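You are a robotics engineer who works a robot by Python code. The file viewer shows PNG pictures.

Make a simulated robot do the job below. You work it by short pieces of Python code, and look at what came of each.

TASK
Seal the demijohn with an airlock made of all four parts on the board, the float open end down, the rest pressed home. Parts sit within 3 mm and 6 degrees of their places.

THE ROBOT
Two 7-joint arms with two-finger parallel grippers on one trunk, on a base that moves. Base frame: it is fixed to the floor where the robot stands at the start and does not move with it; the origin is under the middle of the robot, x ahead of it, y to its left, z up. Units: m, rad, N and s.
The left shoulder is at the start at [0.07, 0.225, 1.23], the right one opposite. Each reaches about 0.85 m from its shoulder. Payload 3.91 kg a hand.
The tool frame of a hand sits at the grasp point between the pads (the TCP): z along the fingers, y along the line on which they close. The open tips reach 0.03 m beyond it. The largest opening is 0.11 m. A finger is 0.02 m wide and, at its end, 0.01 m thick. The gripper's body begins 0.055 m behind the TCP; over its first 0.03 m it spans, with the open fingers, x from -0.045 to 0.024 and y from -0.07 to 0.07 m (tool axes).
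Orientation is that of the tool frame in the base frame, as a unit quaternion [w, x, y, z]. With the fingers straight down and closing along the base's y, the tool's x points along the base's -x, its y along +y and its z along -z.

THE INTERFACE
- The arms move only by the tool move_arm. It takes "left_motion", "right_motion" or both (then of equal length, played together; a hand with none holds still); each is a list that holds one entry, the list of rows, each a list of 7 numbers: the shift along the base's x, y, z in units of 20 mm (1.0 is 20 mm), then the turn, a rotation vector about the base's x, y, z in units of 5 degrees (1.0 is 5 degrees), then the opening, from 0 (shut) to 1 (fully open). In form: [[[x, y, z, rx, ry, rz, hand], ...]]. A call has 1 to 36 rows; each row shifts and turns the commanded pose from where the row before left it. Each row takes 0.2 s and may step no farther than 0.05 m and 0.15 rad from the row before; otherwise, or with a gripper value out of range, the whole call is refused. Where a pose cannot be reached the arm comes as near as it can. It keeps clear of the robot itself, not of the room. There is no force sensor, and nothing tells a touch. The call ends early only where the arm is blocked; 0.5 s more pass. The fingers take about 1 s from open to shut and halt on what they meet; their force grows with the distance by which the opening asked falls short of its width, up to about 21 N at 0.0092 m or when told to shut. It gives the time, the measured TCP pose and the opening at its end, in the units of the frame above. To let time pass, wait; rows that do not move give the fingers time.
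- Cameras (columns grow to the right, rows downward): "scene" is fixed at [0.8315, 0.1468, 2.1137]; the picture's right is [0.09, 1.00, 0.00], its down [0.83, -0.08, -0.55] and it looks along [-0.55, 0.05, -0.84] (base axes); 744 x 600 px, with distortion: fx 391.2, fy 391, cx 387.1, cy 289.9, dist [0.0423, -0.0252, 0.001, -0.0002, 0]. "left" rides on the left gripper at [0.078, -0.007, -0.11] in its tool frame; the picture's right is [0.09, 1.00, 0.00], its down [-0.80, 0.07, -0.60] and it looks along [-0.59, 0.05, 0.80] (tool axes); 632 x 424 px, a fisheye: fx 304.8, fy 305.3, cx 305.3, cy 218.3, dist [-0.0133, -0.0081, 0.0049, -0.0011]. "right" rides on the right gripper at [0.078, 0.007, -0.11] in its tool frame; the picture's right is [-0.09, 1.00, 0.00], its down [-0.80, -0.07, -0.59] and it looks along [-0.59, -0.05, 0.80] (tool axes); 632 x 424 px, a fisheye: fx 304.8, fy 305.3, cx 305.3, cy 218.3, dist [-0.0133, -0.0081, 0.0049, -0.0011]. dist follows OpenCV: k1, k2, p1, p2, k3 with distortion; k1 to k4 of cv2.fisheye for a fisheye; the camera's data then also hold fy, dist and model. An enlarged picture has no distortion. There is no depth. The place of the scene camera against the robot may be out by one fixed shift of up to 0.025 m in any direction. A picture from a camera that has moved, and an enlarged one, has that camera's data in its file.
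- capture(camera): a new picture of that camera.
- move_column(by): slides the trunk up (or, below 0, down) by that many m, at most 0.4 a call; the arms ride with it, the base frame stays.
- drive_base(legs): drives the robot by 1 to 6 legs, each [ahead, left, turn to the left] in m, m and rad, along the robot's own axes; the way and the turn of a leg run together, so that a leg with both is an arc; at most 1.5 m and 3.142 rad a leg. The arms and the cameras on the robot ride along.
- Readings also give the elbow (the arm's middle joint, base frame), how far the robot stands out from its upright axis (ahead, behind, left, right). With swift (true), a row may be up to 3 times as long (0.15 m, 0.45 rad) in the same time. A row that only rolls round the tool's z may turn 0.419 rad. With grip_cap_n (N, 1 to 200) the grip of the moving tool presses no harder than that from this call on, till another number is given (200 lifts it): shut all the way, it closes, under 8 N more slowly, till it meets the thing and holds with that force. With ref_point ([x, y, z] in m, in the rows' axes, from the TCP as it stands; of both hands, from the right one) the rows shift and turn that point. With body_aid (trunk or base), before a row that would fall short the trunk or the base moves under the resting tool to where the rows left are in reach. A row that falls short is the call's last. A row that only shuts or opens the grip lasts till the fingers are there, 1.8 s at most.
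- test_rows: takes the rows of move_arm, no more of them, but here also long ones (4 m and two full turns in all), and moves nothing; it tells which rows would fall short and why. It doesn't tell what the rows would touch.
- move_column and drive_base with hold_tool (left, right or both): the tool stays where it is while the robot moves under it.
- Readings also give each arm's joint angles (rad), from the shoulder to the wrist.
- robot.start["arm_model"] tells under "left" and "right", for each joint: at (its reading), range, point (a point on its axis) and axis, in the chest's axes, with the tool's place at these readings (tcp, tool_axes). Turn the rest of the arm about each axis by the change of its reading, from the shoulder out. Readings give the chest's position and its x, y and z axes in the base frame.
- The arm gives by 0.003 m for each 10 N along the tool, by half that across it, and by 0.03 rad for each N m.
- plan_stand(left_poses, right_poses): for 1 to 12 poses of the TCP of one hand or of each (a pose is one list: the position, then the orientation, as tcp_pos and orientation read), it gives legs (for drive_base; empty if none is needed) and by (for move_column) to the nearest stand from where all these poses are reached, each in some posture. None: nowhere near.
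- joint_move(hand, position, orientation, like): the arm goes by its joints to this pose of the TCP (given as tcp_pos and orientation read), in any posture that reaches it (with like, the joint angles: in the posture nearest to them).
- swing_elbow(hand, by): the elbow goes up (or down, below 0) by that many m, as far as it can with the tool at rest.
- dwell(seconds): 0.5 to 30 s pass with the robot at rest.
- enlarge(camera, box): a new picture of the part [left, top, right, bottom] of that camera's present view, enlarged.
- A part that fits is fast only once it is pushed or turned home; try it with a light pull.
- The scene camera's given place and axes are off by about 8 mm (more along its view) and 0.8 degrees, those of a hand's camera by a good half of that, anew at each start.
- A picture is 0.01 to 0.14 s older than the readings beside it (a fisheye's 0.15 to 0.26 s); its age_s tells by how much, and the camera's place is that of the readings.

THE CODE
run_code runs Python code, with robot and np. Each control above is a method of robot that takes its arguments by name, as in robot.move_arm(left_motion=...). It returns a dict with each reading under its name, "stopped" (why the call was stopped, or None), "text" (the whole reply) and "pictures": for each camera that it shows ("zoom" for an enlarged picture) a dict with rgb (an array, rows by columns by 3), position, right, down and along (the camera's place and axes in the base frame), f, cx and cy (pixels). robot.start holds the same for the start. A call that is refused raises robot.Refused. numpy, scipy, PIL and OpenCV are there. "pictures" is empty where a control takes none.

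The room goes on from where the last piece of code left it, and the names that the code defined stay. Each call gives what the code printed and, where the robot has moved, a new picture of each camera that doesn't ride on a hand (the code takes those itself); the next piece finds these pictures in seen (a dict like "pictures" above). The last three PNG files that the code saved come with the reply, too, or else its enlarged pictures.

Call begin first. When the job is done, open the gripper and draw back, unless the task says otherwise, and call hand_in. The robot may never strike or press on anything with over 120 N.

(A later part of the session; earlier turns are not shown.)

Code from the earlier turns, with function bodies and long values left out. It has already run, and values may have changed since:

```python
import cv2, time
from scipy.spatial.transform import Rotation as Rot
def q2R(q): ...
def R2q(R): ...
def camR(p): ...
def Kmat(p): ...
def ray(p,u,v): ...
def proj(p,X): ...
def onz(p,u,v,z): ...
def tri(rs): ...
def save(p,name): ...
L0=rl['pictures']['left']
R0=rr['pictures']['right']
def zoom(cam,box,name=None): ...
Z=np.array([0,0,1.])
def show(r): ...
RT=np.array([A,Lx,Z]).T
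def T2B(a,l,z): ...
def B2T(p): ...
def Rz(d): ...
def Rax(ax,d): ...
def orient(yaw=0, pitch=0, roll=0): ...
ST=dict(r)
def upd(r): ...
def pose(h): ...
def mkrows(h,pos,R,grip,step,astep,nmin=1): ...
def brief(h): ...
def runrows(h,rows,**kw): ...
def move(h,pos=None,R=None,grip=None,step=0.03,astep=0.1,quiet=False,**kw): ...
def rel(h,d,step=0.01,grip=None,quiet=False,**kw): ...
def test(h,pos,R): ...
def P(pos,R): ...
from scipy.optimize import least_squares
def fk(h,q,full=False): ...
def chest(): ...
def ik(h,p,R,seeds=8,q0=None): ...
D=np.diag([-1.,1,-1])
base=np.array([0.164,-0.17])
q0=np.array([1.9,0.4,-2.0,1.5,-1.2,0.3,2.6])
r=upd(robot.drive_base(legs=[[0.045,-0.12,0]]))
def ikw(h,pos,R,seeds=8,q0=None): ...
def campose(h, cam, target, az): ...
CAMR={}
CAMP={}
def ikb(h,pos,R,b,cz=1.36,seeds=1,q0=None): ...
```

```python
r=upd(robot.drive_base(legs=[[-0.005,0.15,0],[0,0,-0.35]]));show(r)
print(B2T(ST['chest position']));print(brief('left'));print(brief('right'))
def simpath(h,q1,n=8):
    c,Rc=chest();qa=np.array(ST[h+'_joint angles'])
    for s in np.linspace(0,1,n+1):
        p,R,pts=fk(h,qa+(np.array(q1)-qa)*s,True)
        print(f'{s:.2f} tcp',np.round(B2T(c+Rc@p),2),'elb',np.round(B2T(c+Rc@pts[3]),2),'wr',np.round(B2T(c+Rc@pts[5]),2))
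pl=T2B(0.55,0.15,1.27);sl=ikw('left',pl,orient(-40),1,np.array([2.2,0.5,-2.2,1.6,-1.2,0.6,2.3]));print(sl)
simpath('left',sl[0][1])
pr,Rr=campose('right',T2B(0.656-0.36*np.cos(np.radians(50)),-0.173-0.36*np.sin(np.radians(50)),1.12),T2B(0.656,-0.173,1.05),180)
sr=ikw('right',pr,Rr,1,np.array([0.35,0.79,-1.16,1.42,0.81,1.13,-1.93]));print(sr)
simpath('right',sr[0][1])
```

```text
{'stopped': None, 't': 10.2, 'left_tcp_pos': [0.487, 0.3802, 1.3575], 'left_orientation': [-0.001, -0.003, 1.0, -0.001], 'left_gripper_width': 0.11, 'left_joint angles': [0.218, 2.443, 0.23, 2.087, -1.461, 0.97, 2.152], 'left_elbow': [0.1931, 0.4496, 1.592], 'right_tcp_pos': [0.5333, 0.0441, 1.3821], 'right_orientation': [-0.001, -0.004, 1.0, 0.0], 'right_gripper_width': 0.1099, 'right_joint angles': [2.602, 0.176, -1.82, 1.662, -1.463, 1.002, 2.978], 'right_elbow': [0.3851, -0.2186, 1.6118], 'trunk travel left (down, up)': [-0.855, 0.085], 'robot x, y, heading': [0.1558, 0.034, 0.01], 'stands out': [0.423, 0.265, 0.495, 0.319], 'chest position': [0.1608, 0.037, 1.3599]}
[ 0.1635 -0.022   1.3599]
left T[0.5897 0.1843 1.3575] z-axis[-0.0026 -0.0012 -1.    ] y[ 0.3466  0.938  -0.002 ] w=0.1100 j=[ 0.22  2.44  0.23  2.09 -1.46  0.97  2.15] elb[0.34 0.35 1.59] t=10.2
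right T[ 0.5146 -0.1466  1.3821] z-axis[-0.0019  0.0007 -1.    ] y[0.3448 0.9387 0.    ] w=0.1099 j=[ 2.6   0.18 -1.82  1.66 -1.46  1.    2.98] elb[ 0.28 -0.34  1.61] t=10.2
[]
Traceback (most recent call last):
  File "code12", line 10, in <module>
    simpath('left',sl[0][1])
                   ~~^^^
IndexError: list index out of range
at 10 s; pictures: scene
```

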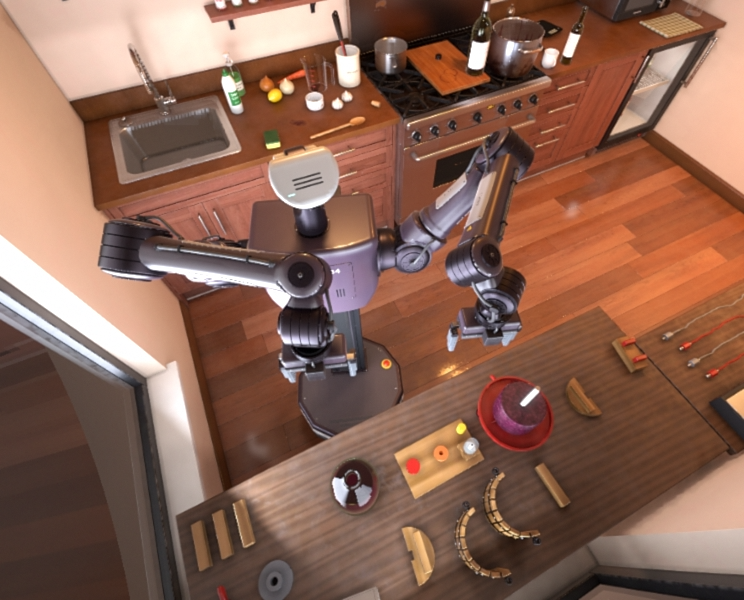

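```python
pl=T2B(0.68,0.08,1.27);sl=ikw('left',pl,orient(-40),3,np.array([2.2,0.5,-2.2,1.6,-1.2,0.6,2.3]));print(sl)
if sl: simpath('left',sl[0][1])
pr,Rr=campose('right',T2B(0.656-0.36*np.cos(np.radians(50)),-0.173-0.36*np.sin(np.radians(50)),1.12),T2B(0.656,-0.173,1.05),180)
sr=ikw('right',pr,Rr,1,np.array([0.35,0.79,-1.16,1.42,0.81,1.13,-1.93]));print(sr)
if sr: simpath('right',sr[0][1])
```

```text
[(0.11, [-0.43, 2.46, 0.59, 1.88, -1.25, 0.72, 2.11], [0.47, 0.29, 1.57]), (0.1, [2.63, 0.75, -2.43, 1.85, -1.36, 0.67, 2.07], [0.49, 0.3, 1.55])]
0.00 tcp [0.59 0.18 1.36] elb [0.34 0.35 1.59] wr [0.59 0.18 1.55]
0.12 tcp [0.6  0.17 1.35] elb [0.36 0.35 1.59] wr [0.6  0.17 1.54]
0.25 tcp [0.61 0.16 1.34] elb [0.37 0.34 1.6 ] wr [0.61 0.16 1.53]
0.38 tcp [0.63 0.15 1.33] elb [0.39 0.33 1.6 ] wr [0.63 0.14 1.52]
0.50 tcp [0.64 0.14 1.32] elb [0.41 0.32 1.59] wr [0.64 0.13 1.51]
0.62 tcp [0.65 0.12 1.31] elb [0.42 0.32 1.59] wr [0.65 0.12 1.5 ]
0.75 tcp [0.66 0.11 1.3 ] elb [0.44 0.31 1.59] wr [0.66 0.1  1.49]
0.88 tcp [0.67 0.1  1.28] elb [0.46 0.3  1.58] wr [0.67 0.09 1.47]
1.00 tcp [0.68 0.08 1.27] elb [0.47 0.29 1.57] wr [0.68 0.08 1.46]
[(0.68, [0.31, 1.04, -1.15, 1.58, 0.79, 1.1, -1.91], [0.12, -0.51, 1.2])]
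0.00 tcp [ 0.51 -0.15  1.38] elb [ 0.28 -0.34  1.61] wr [ 0.51 -0.15  1.57]
0.12 tcp [ 0.53 -0.1   1.35] elb [ 0.33 -0.39  1.56] wr [ 0.56 -0.17  1.52]
0.25 tcp [ 0.55 -0.08  1.33] elb [ 0.36 -0.44  1.48] wr [ 0.6  -0.2   1.46]
0.38 tcp [ 0.57 -0.07  1.32] elb [ 0.36 -0.47  1.41] wr [ 0.62 -0.24  1.39]
0.50 tcp [ 0.6 -0.1  1.3] elb [ 0.34 -0.49  1.33] wr [ 0.63 -0.29  1.31]
0.62 tcp [ 0.61 -0.15  1.27] elb [ 0.29 -0.51  1.27] wr [ 0.61 -0.34  1.23]
0.75 tcp [ 0.61 -0.22  1.21] elb [ 0.24 -0.51  1.23] wr [ 0.57 -0.39  1.14]
0.88 tcp [ 0.57 -0.29  1.15] elb [ 0.18 -0.51  1.2 ] wr [ 0.49 -0.44  1.07]
1.00 tcp [ 0.51 -0.35  1.1 ] elb [ 0.12 -0.51  1.2 ] wr [ 0.4  -0.48  1.02]
at 10 s; pictures: none, as the robot has not moved
```

```python
def jm(h,pos,R,like):
    r=upd(robot.joint_move(hand=h,position=list(map(float,pos)),orientation=list(map(float,R2q(R))),like=list(map(float,like))))
    print(r['stopped'],brief(h));return r
jm('right',pr,Rr,sr[0][1])
simpath('left',sl[1][1])
def cap(h,name=None):
    p=robot.capture(camera=h)['pictures'][h]
    p['tcp'],p['Rt']=pose(h);p['hand']=h
    if name: save(p,name)
    return p
c=cap('right','r.png')
```

```text
Traceback (most recent call last):
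  File "code14", line 5, in <module>
    jm('right',pr,Rr,sr[0][1])
    ~~^^^^^^^^^^^^^^^^^^^^^^^^
  File "code14", line 3, in jm
    r=upd(robot.joint_move(hand=h,position=list(map(float,pos)),orientation=list(map(float,R2q(R))),like=list(map(float,like))))
          ~~~~~~~~~~~~~~~~^^^^^^^^^^^^^^^^^^^^^^^^^^^^^^^^^^^^^^^^^^^^^^^^^^^^^^^^^^^^^^^^^^^^^^^^^^^^^^^^^^^^^^^^^^^^^^^^^^^^^
Refused: it found no way there; nothing moved
at 10 s; pictures: scene
```

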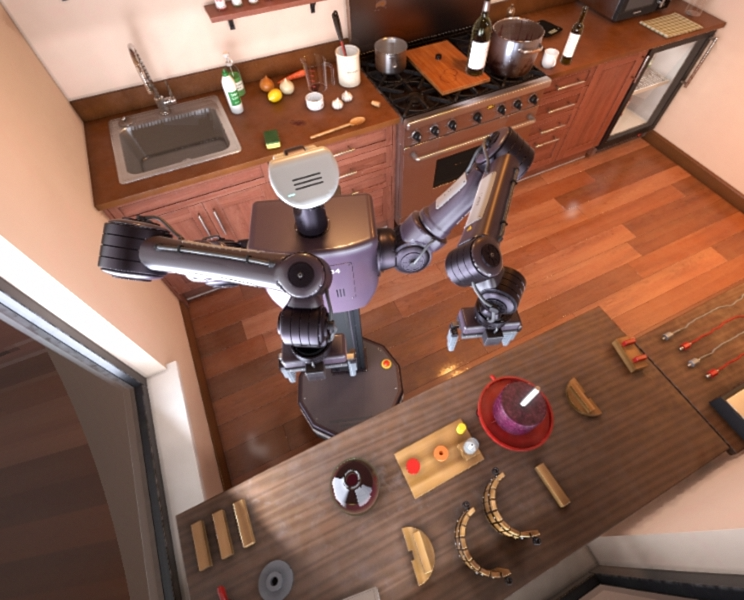

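```python
def hops(h,q1,n):
    qa=np.array(ST[h+'_joint angles'])
    for s in np.linspace(0,1,n+1)[1:]:
        c,Rc=chest();q=qa+(np.array(q1)-qa)*s;p,R=fk(h,q)
        jm(h,c+Rc@p,Rc@R,q)
def cap(h,name=None):
    p=robot.capture(camera=h)['pictures'][h]
    p['tcp'],p['Rt']=pose(h);p['hand']=h
    if name: save(p,name)
    return p
hops('right',sr[0][1],4)
simpath('left',sl[1][1])
c=cap('right','r.png')
```

```text
None right T[ 0.5519 -0.0758  1.3281] z-axis[-0.2412  0.6687 -0.7034] y[-0.8673  0.1767  0.4654] w=0.1099 j=[ 2.02  0.4  -1.63  1.66 -0.92  1.01  1.75] elb[ 0.35 -0.44  1.49] t=12.8
None right T[ 0.5984 -0.1009  1.3006] z-axis[-0.1657  0.9833 -0.0758] y[-0.7326 -0.1742 -0.658 ] w=0.1099 j=[ 1.47  0.62 -1.51  1.63 -0.3   1.05  0.55] elb[ 0.34 -0.49  1.34] t=14.8
Traceback (most recent call last):
  File "code15", line 12, in <module>
    hops('right',sr[0][1],4)
    ~~~~^^^^^^^^^^^^^^^^^^^^
  File "code15", line 6, in hops
    jm(h,c+Rc@p,Rc@R,q)
    ~~^^^^^^^^^^^^^^^^^
  File "code14", line 3, in jm
    r=upd(robot.joint_move(hand=h,position=list(map(float,pos)),orientation=list(map(float,R2q(R))),like=list(map(float,like))))
          ~~~~~~~~~~~~~~~~^^^^^^^^^^^^^^^^^^^^^^^^^^^^^^^^^^^^^^^^^^^^^^^^^^^^^^^^^^^^^^^^^^^^^^^^^^^^^^^^^^^^^^^^^^^^^^^^^^^^^
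Refused: it found no way there; nothing moved
at 15 s; pictures: scene
```

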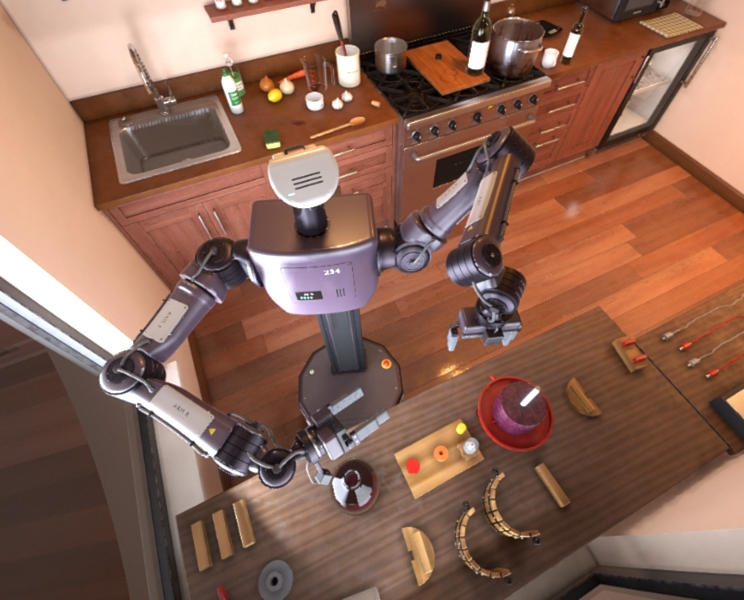

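```python
qa=np.array(ST['right_joint angles']);q1=np.array(sr[0][1])
for s in np.linspace(0,1,7)[1:]:
    c,Rc=chest();q=qa+(q1-qa)*s;p,R=fk('right',q)
    r=move('right',c+Rc@p,Rc@R)
    if r['stopped'] or B2T(ST['right_elbow'])[1]<-0.57: break
simpath('left',sl[1][1])
c=cap('right','r.png')
```

```text
right T[ 0.6059 -0.1351  1.2823] z-axis[-0.0578  0.991   0.1209] y[-0.4064  0.0872 -0.9095] w=0.1099 j=[ 1.3   0.7  -1.5   1.64 -0.04  1.06  0.19] elb[ 0.3 -0.5  1.3] t=16.9
right T[ 0.6118 -0.174   1.2513] z-axis[0.0682 0.9639 0.2573] y[ 0.0418  0.2549 -0.9661] w=0.1099 j=[ 1.16  0.77 -1.52  1.62  0.22  1.06 -0.18] elb[ 0.28 -0.51  1.27] t=18.3
right T[ 0.6051 -0.2179  1.2159] z-axis[0.2129 0.9023 0.3749] y[ 0.4746  0.2399 -0.8469] w=0.1099 j=[ 1.    0.84 -1.52  1.6   0.48  1.05 -0.53] elb[ 0.25 -0.52  1.25] t=19.9
right T[ 0.5863 -0.2649  1.1773] z-axis[0.3477 0.8356 0.4254] y[ 0.7881 -0.0147 -0.6154] w=0.1099 j=[ 0.91  0.91 -1.6   1.58  0.78  1.02 -0.87] elb[ 0.21 -0.52  1.24] t=21.5
right T[ 0.5546 -0.3081  1.1341] z-axis[0.473  0.7616 0.4429] y[ 0.8791 -0.3742 -0.2954] w=0.1099 j=[ 0.78  0.96 -1.64  1.54  1.02  0.99 -1.26] elb[ 0.19 -0.52  1.22] t=23.7
right T[ 0.5103 -0.3479  1.0981] z-axis[0.5772 0.6867 0.4419] y[ 0.7372 -0.671   0.0799] w=0.1099 j=[ 0.66  1.02 -1.68  1.5   1.24  0.96 -1.65] elb[ 0.16 -0.53  1.22] t=25.3
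0.00 tcp [0.59 0.18 1.36] elb [0.34 0.35 1.59] wr [0.59 0.18 1.55]
0.12 tcp [0.59 0.23 1.34] elb [0.31 0.41 1.53] wr [0.59 0.28 1.52]
0.25 tcp [0.6  0.23 1.31] elb [0.32 0.45 1.46] wr [0.6  0.32 1.47]
0.38 tcp [0.62 0.19 1.27] elb [0.36 0.46 1.4 ] wr [0.63 0.31 1.42]
0.50 tcp [0.62 0.13 1.25] elb [0.42 0.44 1.37] wr [0.66 0.26 1.39]
0.62 tcp [0.62 0.07 1.24] elb [0.47 0.41 1.37] wr [0.68 0.19 1.38]
0.75 tcp [0.62 0.03 1.24] elb [0.51 0.37 1.42] wr [0.68 0.12 1.4 ]
0.88 tcp [0.64 0.03 1.24] elb [0.52 0.34 1.48] wr [0.68 0.08 1.42]
1.00 tcp [0.68 0.08 1.27] elb [0.49 0.3  1.55] wr [0.68 0.08 1.46]
at 25 s; pictures: scene, r.png
```

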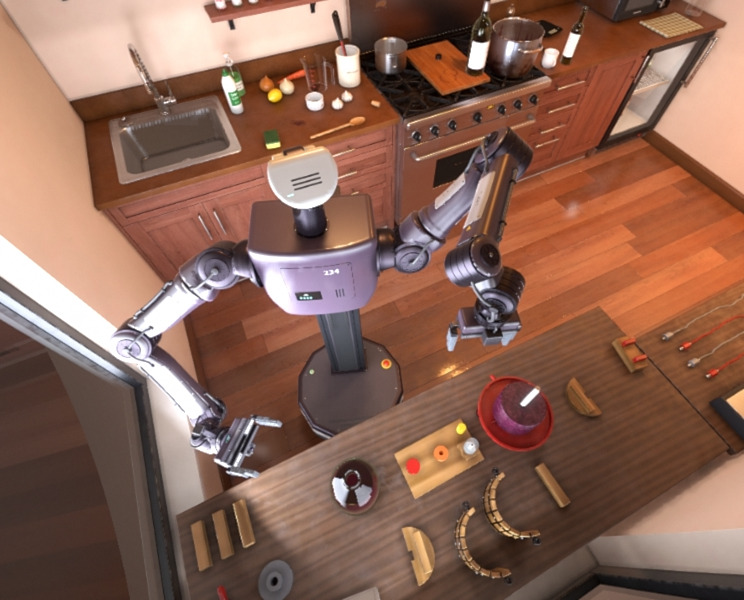

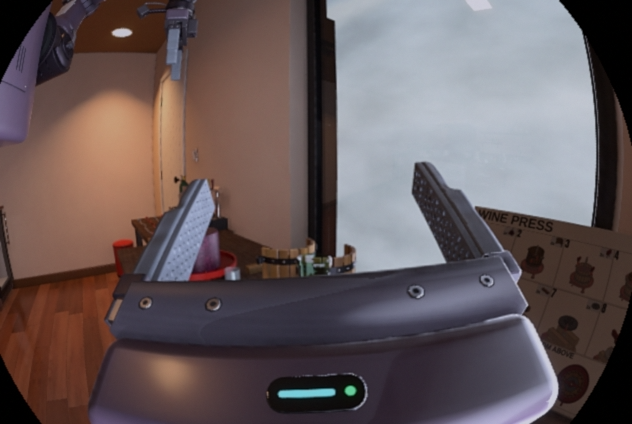

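```python
def sidecam(dist,z,zt,ang=50):
    return campose('right',T2B(0.656-dist*np.cos(np.radians(ang)),-0.173-dist*np.sin(np.radians(ang)),z),T2B(0.656,-0.173,zt),180)
move('right',*sidecam(0.33,1.07,0.99))
try:
    hops('left',sl[1][1],3)
except robot.Refused as e: print(e)
c=cap('right','r.png');z=zoom('right',[260,150,380,270],'a.png')
c=cap('left','l.png')
```

```text
right T[ 0.5286 -0.3239  1.0403] z-axis[0.5894 0.7096 0.3862] y[ 0.7447 -0.6625  0.0807] w=0.1099 j=[ 0.61  0.87 -1.68  1.32  1.2   0.98 -1.7 ] elb[ 0.19 -0.5   1.19] t=26.5
None left T[0.6119 0.2044 1.2825] z-axis[-0.0362 -0.6103 -0.7913] y[ 0.1941  0.7725 -0.6046] w=0.1100 j=[ 0.92  1.95 -0.61  2.04 -1.32  0.92  2.16] elb[0.34 0.46 1.43] t=29.2
None left T[0.6237 0.0528 1.2432] z-axis[-0.3095 -0.5795 -0.7539] y[ 0.467   0.598  -0.6514] w=0.1100 j=[ 1.83  1.33 -1.55  1.95 -1.38  0.77  2.11] elb[0.48 0.41 1.39] t=32.3
None left T[0.6818 0.0783 1.2737] z-axis[-0.0085 -0.0066 -0.9999] y[ 0.6438  0.7651 -0.0105] w=0.1100 j=[ 2.64  0.75 -2.42  1.86 -1.38  0.68  2.07] elb[0.48 0.31 1.55] t=35.0
at 35 s; pictures: scene, r.png, a.png, l.png
```

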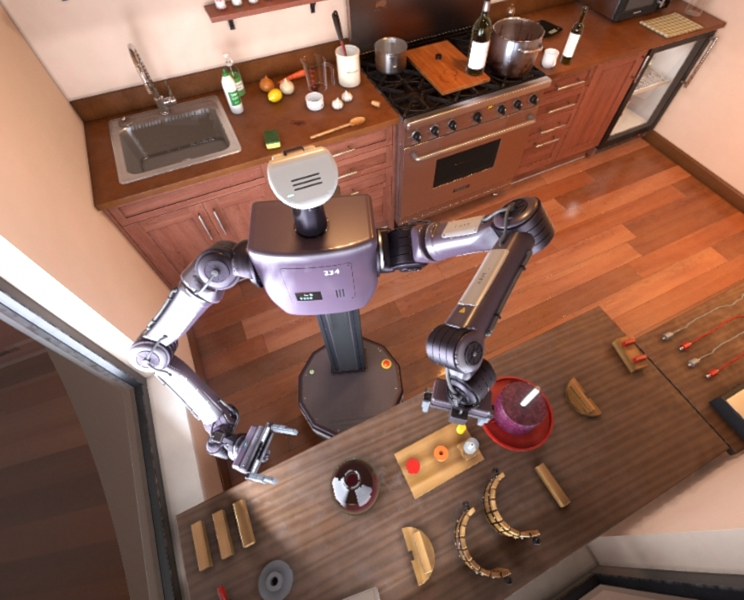

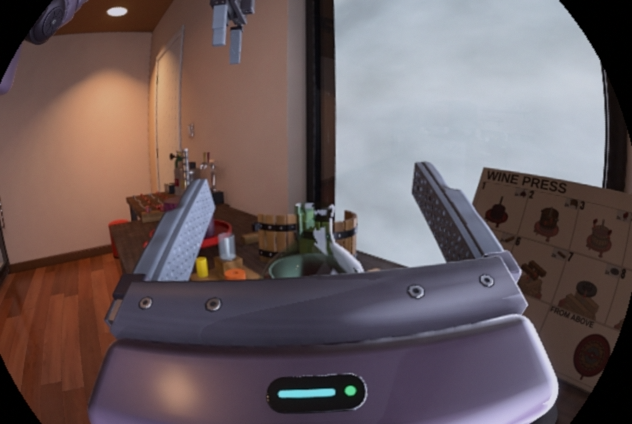

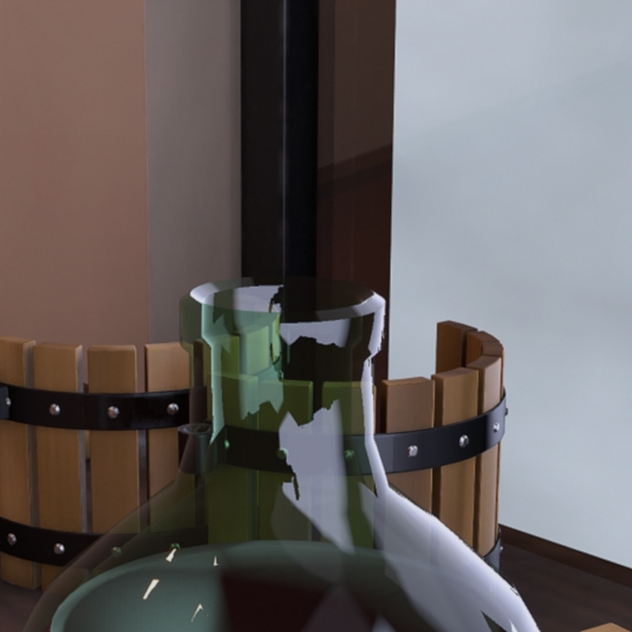

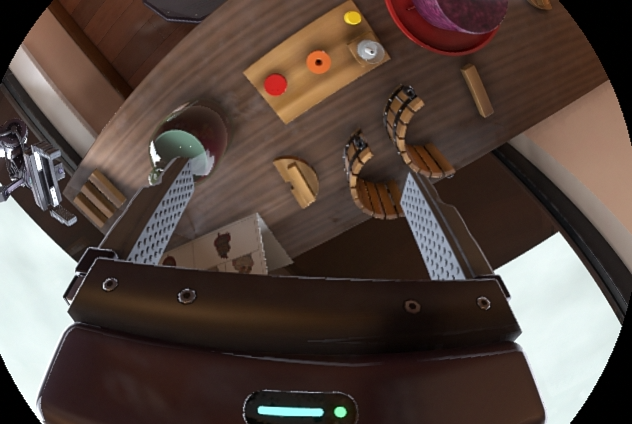

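```python
move('left',T2B(0.66,0.10,1.02),orient(-40))
c=cap('left','l.png')
def zoomat(h,X,size,name=None,c=None):
    c=c or cap(h)
    u,v=proj(c,X)[0]
    u=np.clip(u,size/2,632-size/2);v=np.clip(v,size/2,424-size/2)
    p=zoom(h,[u-size/2,v-size/2,u+size/2,v+size/2],name)
    p['tcp'],p['Rt']=pose(h);p['hand']=h
    return p
z=zoomat('left',T2B(0.68,0.10,0.81),260,'a.png',c)
```

```text
left T[0.6601 0.1006 1.0205] z-axis[ 0.0079 -0.0023 -1.    ] y[0.6453 0.7639 0.0033] w=0.1100 j=[ 1.9   1.01 -2.24  1.94 -1.14  0.01  2.1 ] elb[0.55 0.34 1.4 ] t=37.9
at 38 s; pictures: scene, l.png, a.png
```

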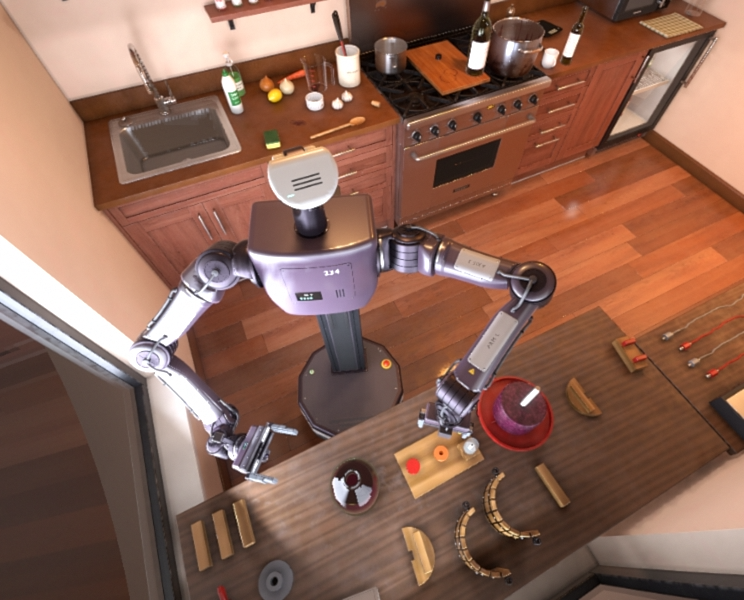

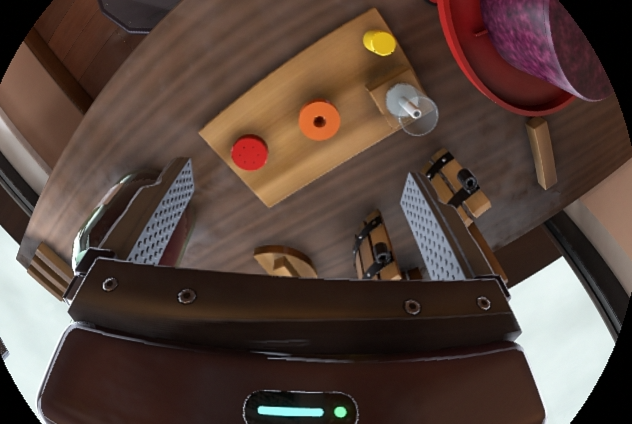

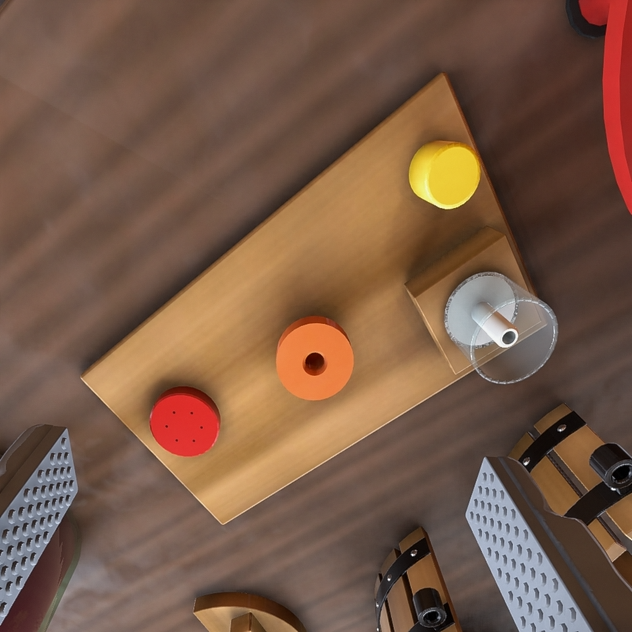

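```python
EST=dict(cap=T2B(0.676,0.008,0.805),bung=T2B(0.689,0.098,0.82),flo=T2B(0.651,0.196,0.83),tube=T2B(0.718,0.183,0.867))
VIEWS=[]
def grabview():
    upd(robot.dwell(seconds=0.5))
    c=cap('left');v={'full':c}
    for k,X in EST.items(): v[k]=zoomat('left',X,106,None,c)
    VIEWS.append(v);return v
grabview()
for t,o in [((0.60,0.06,0.98),(0,0,0)),((0.66,0.03,0.99),(30,0,0)),((0.58,0.10,0.93),(-10,15,0)),((0.63,0.16,0.99),(-60,0,0)),((0.70,0.16,1.02),(-100,0,0)),((0.69,0.11,0.96),(-40,-12,0)),((0.58,0.15,1.08),(-30,0,0))]:
    r=move('left',T2B(*t),orient(*o))
    if r['stopped']: break
    grabview()
def mont(ims,name,cols=4,size=316):
    rows=(len(ims)+cols-1)//cols
    M=np.zeros((rows*size,cols*size,3),np.uint8)
    for i,im in enumerate(ims):
        im=im['rgb'] if isinstance(im,dict) else im
        s=size/max(im.shape[:2]);im=cv2.resize(np.asarray(im),None,fx=s,fy=s,interpolation=cv2.INTER_AREA)
        M[(i//cols)*size:(i//cols)*size+im.shape[0],(i%cols)*size:(i%cols)*size+im.shape[1]]=im
    save(M,name)
mont([v[k] for v in VIEWS[:4] for k in EST],'a.png')
mont([v[k] for v in VIEWS[4:] for k in EST],'b.png')
mont([v['full'] for v in VIEWS],'c.png',3,420)
```

```text
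left T[0.5991 0.0587 0.9796] z-axis[-0.0052  0.005  -1.    ] y[0.0001 1.     0.005 ] w=0.1100 j=[ 1.66  0.93 -2.09  2.03 -1.14 -0.15  2.97] elb[0.56 0.32 1.36] t=40.4
left T[0.6221 0.0493 0.9824] z-axis[-0.0056  0.0045 -1.    ] y[-0.1837  0.983   0.0055] w=0.1100 j=[ 1.11  0.95 -1.4   1.89 -1.46 -0.31  3.01] elb[0.54 0.33 1.28] t=41.9
left T[0.5807 0.1007 0.9295] z-axis[ 0.2526 -0.0467 -0.9664] y[ 0.1754  0.9845 -0.0018] w=0.1100 j=[ 0.98  1.23 -1.61  2.16 -0.96 -0.7   2.47] elb[0.49 0.39 1.29] t=43.9
left T[0.6304 0.1607 0.989 ] z-axis[ 0.0018 -0.0041 -1.    ] y[ 0.8663  0.4995 -0.0005] w=0.1100 j=[ 1.18  1.31 -1.49  1.99 -1.33 -0.21  1.52] elb[0.48 0.4  1.32] t=46.7
left T[0.7008 0.1589 1.0205] z-axis[-0.0013  0.0062 -1.    ] y[ 0.9858 -0.1679 -0.0023] w=0.1100 j=[ 1.44  1.19 -1.63  1.75 -1.4  -0.09  0.74] elb[0.52 0.38 1.34] t=49.4
left T[0.6877 0.1096 0.9589] z-axis[-0.1577  0.1362 -0.9781] y[0.6441 0.7649 0.0026] w=0.1100 j=[ 1.56  0.83 -2.02  1.53 -1.31  0.08  1.92] elb[0.58 0.28 1.35] t=52.5
left T[0.5801 0.1505 1.0816] z-axis[ 0.0035  0.0028 -1.    ] y[0.5022 0.8648 0.0042] w=0.1100 j=[ 1.9   1.38 -1.97  2.3  -1.48 -0.01  2.3 ] elb[0.47 0.41 1.37] t=54.6
at 55 s; pictures: scene, a.png, b.png, c.png
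```

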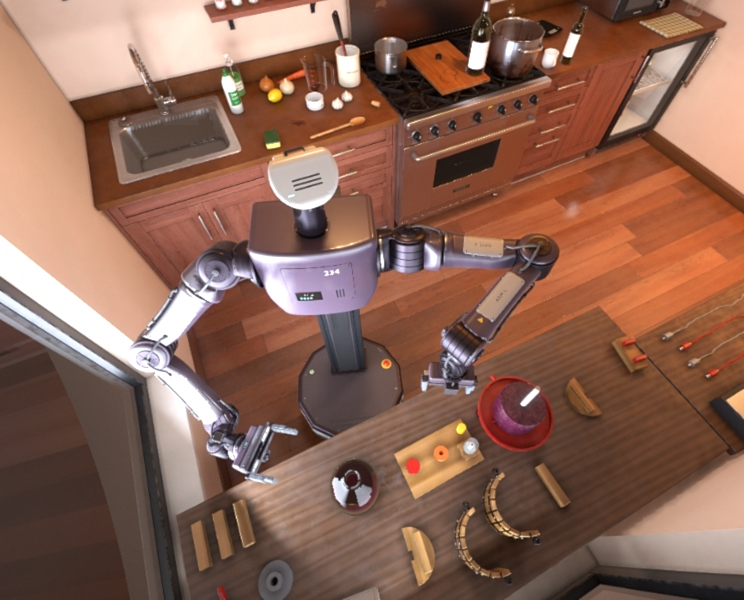

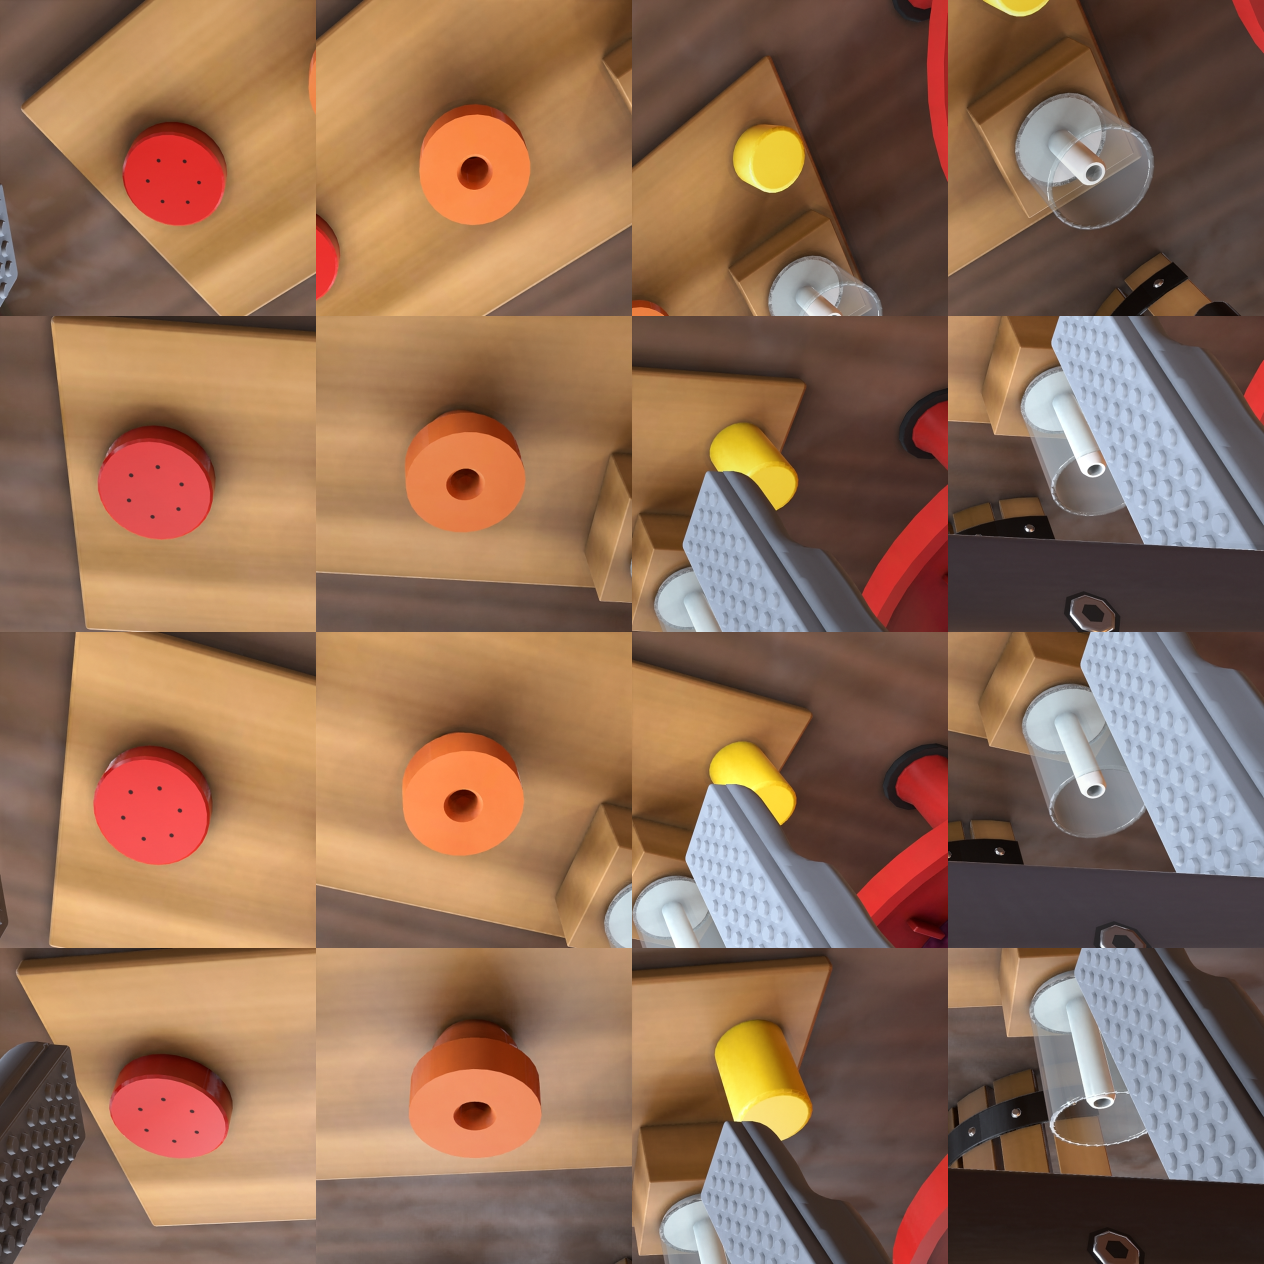

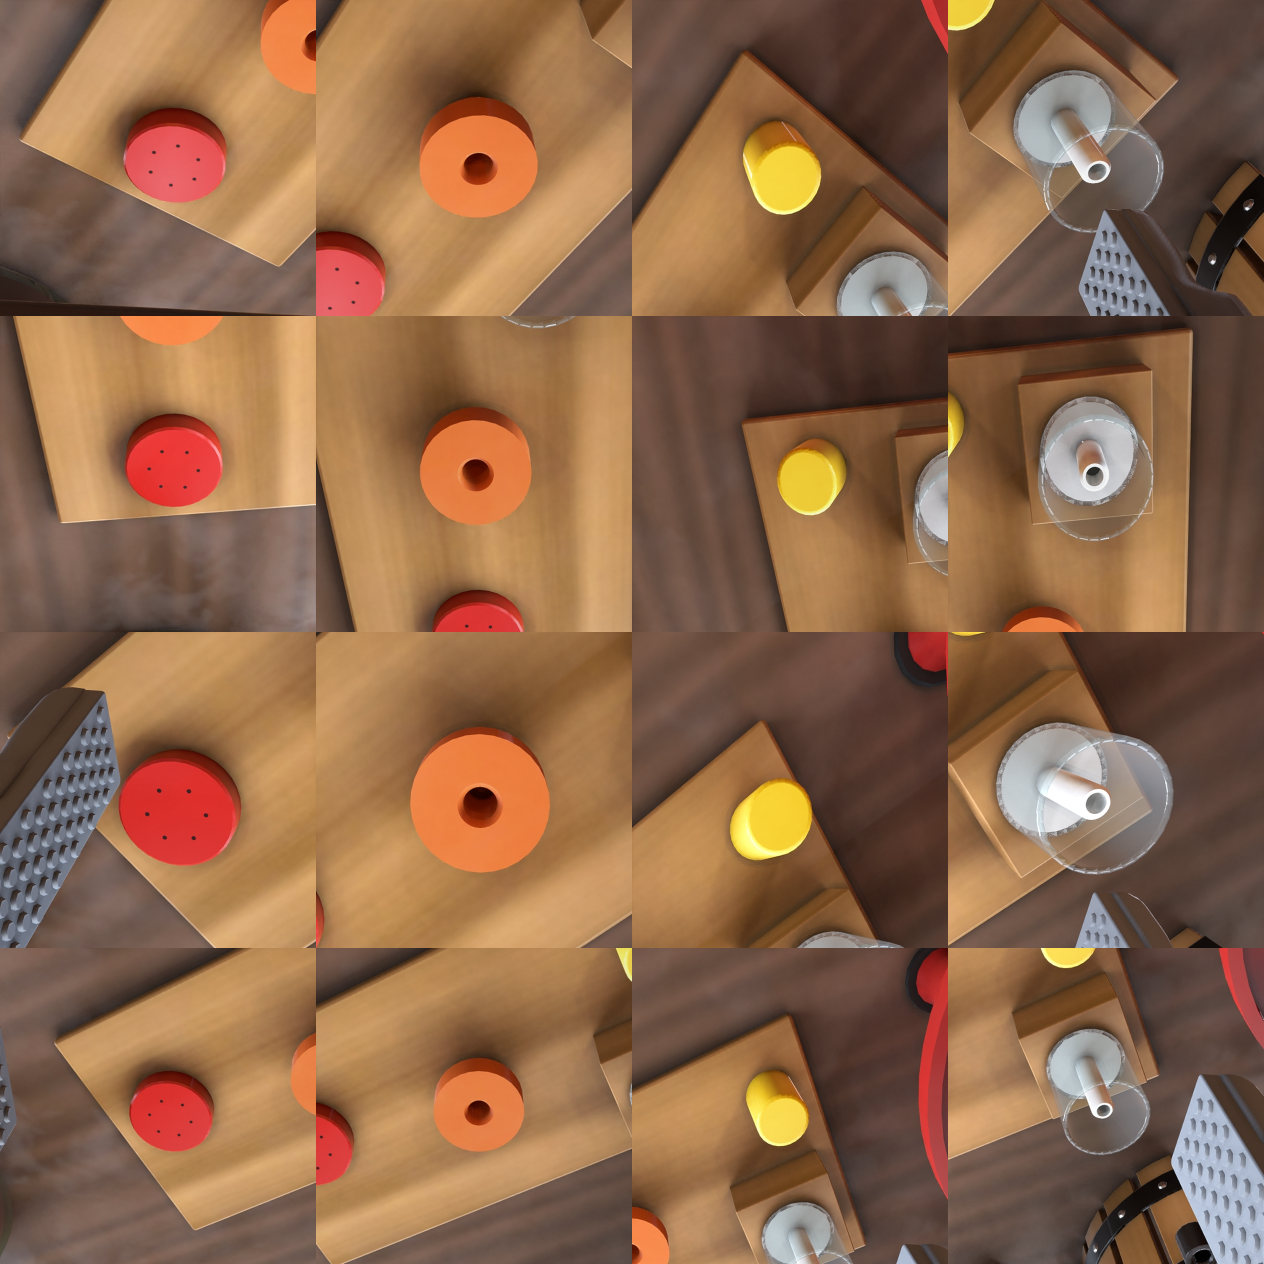

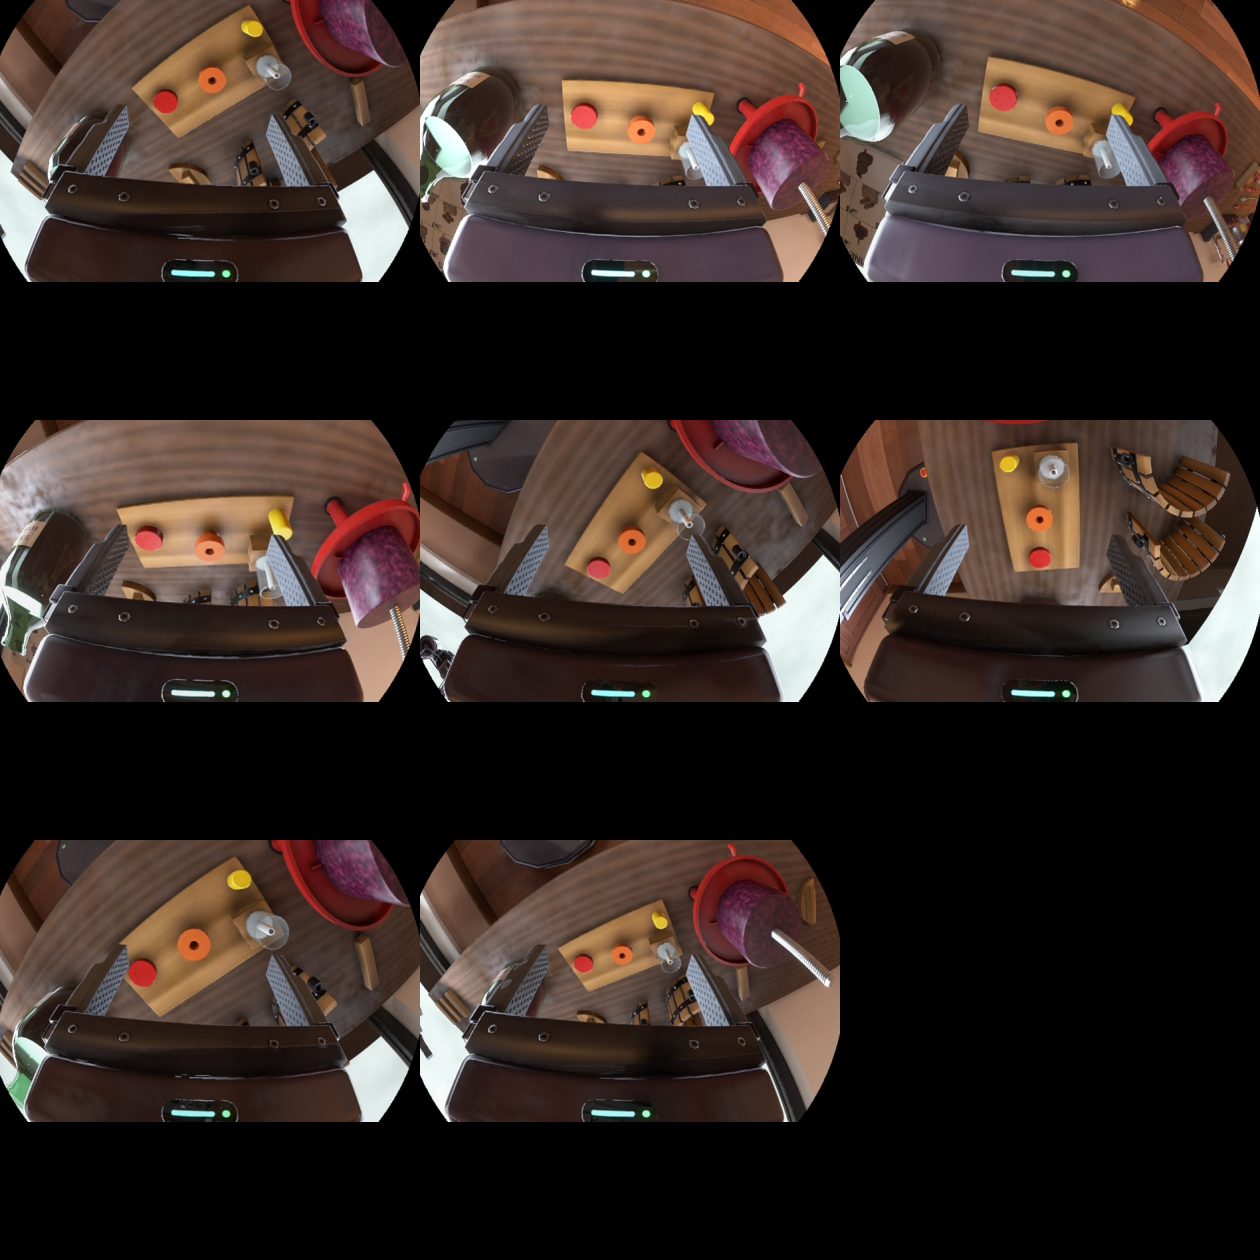

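```python
for v in VIEWS:
    c=v['full'];Rt=c['Rt']
    print(Rt.T@(c['position']-c['tcp']),np.degrees(Rot.from_matrix(Rt.T@camR(c)@CAMR['left'].T).as_rotvec()),np.abs(camR(c)-camR(v['cap'])).max())
def dots(p):
    im=np.asarray(p['rgb']).astype(int)
    red=((im[...,0]>130)&(im[...,0]>1.7*im[...,1])&(im[...,2]>0.8*im[...,1])).astype(np.uint8)
    n,lab,st,ce=cv2.connectedComponentsWithStats(red);i=1+np.argmax(st[1:,4])
    m=(lab==i).astype(np.uint8)
    hull=np.zeros_like(m);cv2.fillConvexPoly(hull,cv2.convexHull(cv2.findNonZero(m)),1)
    hull=cv2.erode(hull,np.ones((25,25),np.uint8))
    R=im[...,0].astype(np.float32);bg=cv2.medianBlur(im[...,0].astype(np.uint8),21).astype(np.float32)
    d=(bg-R)*hull
    n,lab,st,ce=cv2.connectedComponentsWithStats((d>50).astype(np.uint8))
    out=[]
    for i in range(1,n):
        if 8<st[i,4]<200:
            ys,xs=np.nonzero(lab==i);w=d[ys,xs];out.append([(xs*w).sum()/w.sum(),(ys*w).sum()/w.sum()])
    return np.array(out)
def edgefit(p,c0,r0,r1,chan=lambda im:im.mean(2),sign=1,n=90):
    g=cv2.GaussianBlur(chan(np.asarray(p['rgb']).astype(np.float32)),(0,0),1.0)
    pts=[]
    for a in np.linspace(0,2*np.pi,n,endpoint=False):
        rr=np.arange(r0,r1,0.25);x=c0[0]+rr*np.cos(a);y=c0[1]+rr*np.sin(a)
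        pr=cv2.remap(g,x.astype(np.float32)[None],y.astype(np.float32)[None],cv2.INTER_LINEAR)[0]
        d=np.gradient(pr);d=d*sign if sign else np.abs(d)
        d=np.convolve(d,np.ones(5),'same')
        i=np.argmax(d);pts.append([x[i],y[i]])
    pts=np.array(pts,np.float32);keep=np.ones(len(pts),bool)
    for it in range(8):
        e=cv2.fitEllipse(pts[keep]);(cx,cy),(w,h),an=e
        q=(pts-[cx,cy])@Rot.from_rotvec([0,0,np.radians(an)]).as_matrix()[:2,:2]
        res=np.abs(np.hypot(q[:,0]/w*2,q[:,1]/h*2)-1)*(w+h)/4
        keep=res<max(0.7,np.percentile(res,65))
    return e,pts[keep]
bung0=[(158,173),(147,168),(145,174),(158,168),(162,169),(160,159),(164,175),(162,165)]
tube0=[(145,172),(146,153),(146,156),(152,153),(150,171),(146,160),(148,170),(155,162)]
OBS=[];ims=[]
for i,v in enumerate(VIEWS):
    d=dots(v['cap'])
    e,pb=edgefit(v['bung'],np.array(bung0[i])*2,15,55,chan=lambda im:im[...,0],sign=1)
    e2,pt=edgefit(v['tube'],np.array(tube0[i])*2,6,20,sign=1)
    print(i,len(d),np.round(e[0],1),np.round(e[1],1),np.round(e2[0],1),np.round(e2[1],1))
    OBS.append((i,'bung',v['bung'],e[0]));OBS.append((i,'tube',v['tube'],e2[0]))
    if len(d)==6:
        W=np.array([onz(v['cap'],*x,0.805) for x in d]);cc=W.mean(0)
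        an=np.degrees(np.arctan2(W[:,1]-cc[1],W[:,0]-cc[0]))
        if i==0: an0=np.sort(an)
        for x,a in zip(d,an): OBS.append((i,'dot%d'%np.argmin(np.abs((an0-a+180)%360-180)),v['cap'],x))
    for k,ee in(('bung',e),('tube',e2)):
        im=np.array(v[k]['rgb']).copy();cv2.ellipse(im,ee,(0,255,0),1);x,y=map(int,ee[0]);ims.append(im[y-70:y+70,x-70:x+70])
mont([cv2.resize(i,(280,280)) for i in ims],'a.png',4,280)
```

```text
[ 0.0786 -0.0079 -0.1114] [-0.0324  0.0741  0.1296] 0.0
[ 0.0788 -0.0081 -0.1103] [ 0.0037  0.1106 -0.0465] 0.0
[ 0.0782 -0.008  -0.1109] [-0.1296 -0.0253 -0.049 ] 0.0
[ 0.0785 -0.0059 -0.1111] [ 0.1595  0.0433 -0.1168] 0.0
[ 0.0766 -0.0079 -0.1119] [-0.0423  0.0544  0.0253] 0.0
[ 0.078  -0.008  -0.1112] [-0.018   0.0137  0.0476] 0.0
[ 0.0774 -0.0064 -0.1123] [0.1413 0.2556 0.0868] 0.0
[ 0.0777 -0.0065 -0.1104] [-0.0524  0.1352  0.0202] 0.0
0 6 [316.2 346. ] [57.6 67.6] [291.5 346.2] [28.3 35.8]
1 6 [297.4 336.5] [62.9 74.6] [293.1 307.7] [20.5 30.2]
2 6 [292.5 347.4] [65.5 74.6] [292.5 317.1] [22.  30.3]
3 6 [317.4 335.5] [57.5 85.4] [307.2 308.5] [18.5 33.4]
4 6 [325.2 337.7] [63.8 64.7] [298.6 343.1] [30.8 36.6]
5 6 [322.8 316.4] [54.3 65.9] [292.7 320.4] [35.3 38.4]
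6 6 [326.8 350.7] [73.8 82.9] [296.2 340.3] [37.6 38.8]
7 6 [325.3 329.7] [49.5 57.4] [310.5 324.9] [22.3 27. ]
at 55 s; pictures: a.png
```

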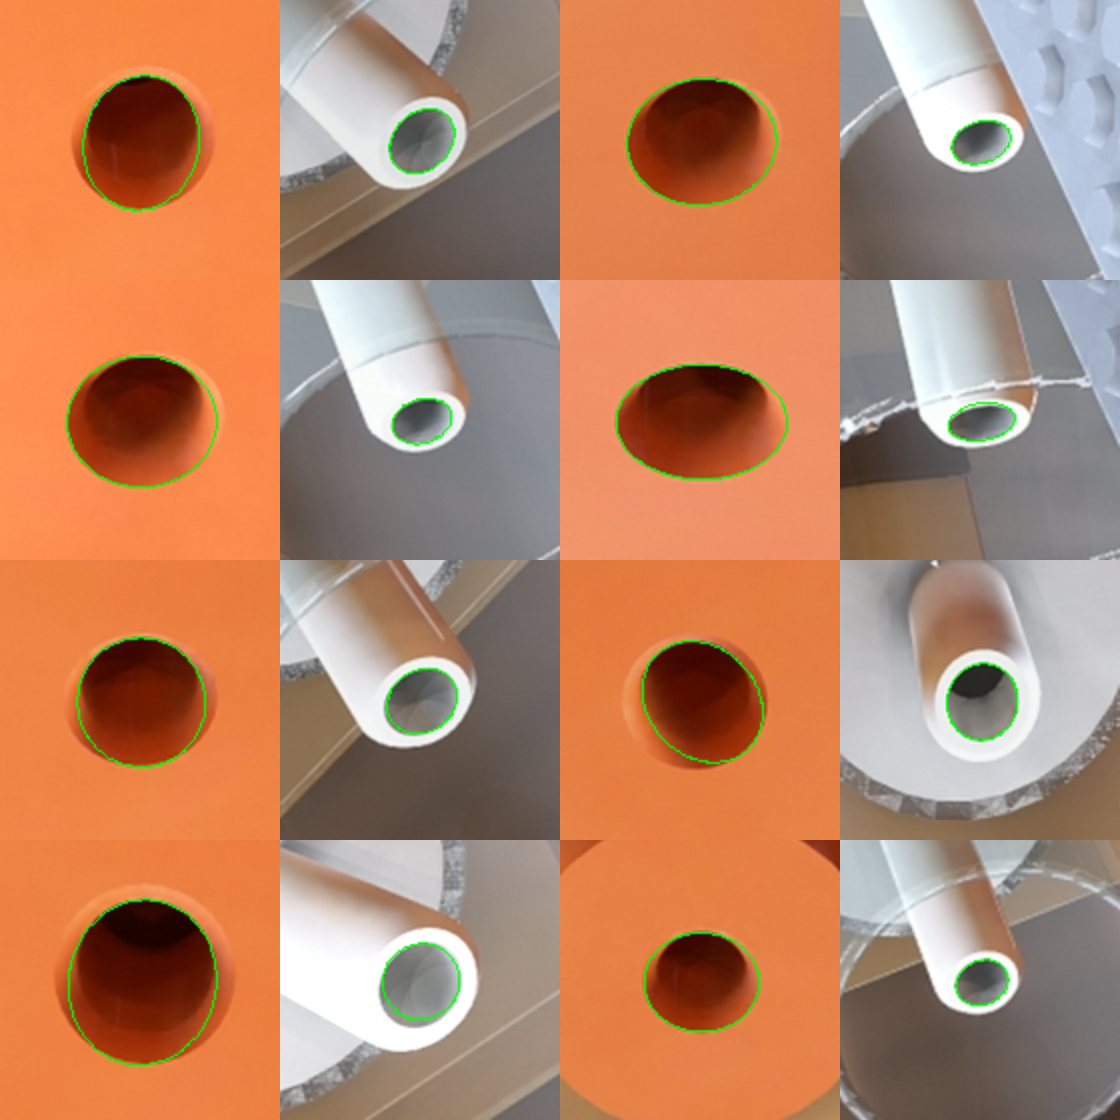

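```python
CORR={'left':np.zeros(6),'right':np.zeros(6)}
def fix(p,x=None):
    x=CORR[p['hand']] if x is None else x
    Rc=camR(p);U,_,Vt=np.linalg.svd(Rc);Rc=U@Vt
    R2=Rc@cv2.Rodrigues(np.array(x[3:],float))[0]
    q=dict(p);q['position']=np.array(p['position'])+Rc@x[:3];q['right'],q['down'],q['along']=R2.T
    return q
obs=[o for o in OBS if o[1]!='bung']
names=sorted(set(o[1] for o in obs))
X0=np.array([tri([ray(o[2],*o[3]) for o in obs if o[1]==n])[0] for n in names])
def res(x):
    X=x[6:].reshape(-1,3);r=[]
    for i,n,p,uv in obs:
        q=fix(p,x[:6]);Xn=X[names.index(n)]
        r+=list((proj(q,Xn)[0]-uv)/p['f']*((Xn-q['position'])@q['along'])*1000*(1 if n=='tube' else 0.4))
    return np.r_[r,x[:3]/0.005*0.1,x[3:6]/0.009*0.1]
x0=np.r_[np.zeros(6),X0.ravel()]
print('before',np.sqrt(np.mean(res(x0)**2)))
so=least_squares(res,x0);print('after',np.sqrt(np.mean(so.fun**2)),so.x[:3]*1000,np.degrees(so.x[3:6]))
cov=np.linalg.inv(so.jac.T@so.jac)*np.mean(so.fun**2);print(np.sqrt(np.diag(cov))[:9]*1000)
for n,X in zip(names,so.x[6:].reshape(-1,3)): print(n,B2T(X))
for (i,n,p,uv),r_ in zip(obs,so.fun[:-6].reshape(-1,2)):
    if n in('tube','dot0'): print(i,n,r_/(1 if n=='tube' else .4))
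```

```text
before 0.745217377264145
after 0.34945033543454584 [ 4.3051 -4.6941  7.0474] [-0.7009 -0.3104  0.3282]
[0.6445 0.8242 1.4575 1.8954 2.0602 3.3262 0.578  0.4879 1.3184]
dot0 [0.6735 0.0073 0.7982]
dot1 [ 0.6778 -0.003   0.7983]
dot2 [ 0.6888 -0.0044  0.7983]
dot3 [0.6955 0.0044 0.7982]
dot4 [0.6913 0.0146 0.7982]
dot5 [0.6803 0.016  0.7982]
tube [0.7196 0.186  0.8655]
0 tube [-0.2732  0.2721]
0 dot0 [ 0.1486 -0.0011]
1 tube [0.6877 0.5118]
1 dot0 [0.7963 0.9674]
2 tube [ 0.4919 -0.2885]
2 dot0 [0.5977 0.0043]
3 tube [-0.8409  0.5066]
3 dot0 [-1.3202  0.1506]
4 tube [-0.1286 -1.8193]
4 dot0 [-0.5878 -1.7784]
5 tube [0.5358 0.273 ]
5 dot0 [0.935  0.4586]
6 tube [-0.1622  0.4689]
6 dot0 [-0.0546  0.1731]
7 tube [-0.3103  0.0494]
7 dot0 [-0.6009  0.0612]
at 55 s; pictures: none, as the robot has not moved
```

```python
CORR['left']=so.x[:6].copy()
def grip(h,g,n=1,**kw):
    r=runrows(h,[[0,0,0,0,0,0,float(g)]]*n,**kw);return r
FING=[]
for g in (1.0,0.45,0.0):
    grip('left',g);upd(robot.dwell(seconds=0.5))
    c=cap('left');w=ST['left_gripper_width'];p,R=pose('left')
    zs=[zoomat('left',p+R@np.array([0,s*w/2,0.022]),106,None,fix(c)) for s in(-1,1)]
    FING.append((w,zs));print(w)
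ims=[]
for w,zs in FING:
    for s,z in zip((-1,1),zs):
        im=np.array(z['rgb']).copy()
        for x in(-0.01,0.01):
            uv=proj(fix(z),z['tcp']+z['Rt']@np.array([x,s*w/2,0.03]))[0];cv2.circle(im,tuple(map(int,uv)),3,(0,255,0),-1);print(w,s,x,uv)
        ims.append(im)
mont(ims[:2],'a.png',2,632);mont(ims[2:4],'b.png',2,632);mont(ims[4:5],'c.png',1,632)
```

```text
0.11
0.0497
0.0001
0.11 -1 -0.01 [393.6497 378.7676]
0.11 -1 0.01 [363.1066 209.5516]
0.11 1 -0.01 [241.3864 362.2767]
0.11 1 0.01 [296.8534 192.1563]
0.0497 -1 -0.01 [355.1018 378.7382]
0.0497 -1 0.01 [346.8436 184.8699]
0.0497 1 -0.01 [280.5494 372.1672]
0.0497 1 0.01 [316.7355 178.1861]
0.0001 -1 -0.01 [315.8257 371.7326]
0.0001 -1 0.01 [331.5513 173.559 ]
0.0001 1 -0.01 [316.9232 371.808 ]
0.0001 1 0.01 [332.7383 173.6471]
at 59 s; pictures: scene, a.png, b.png, c.png
```

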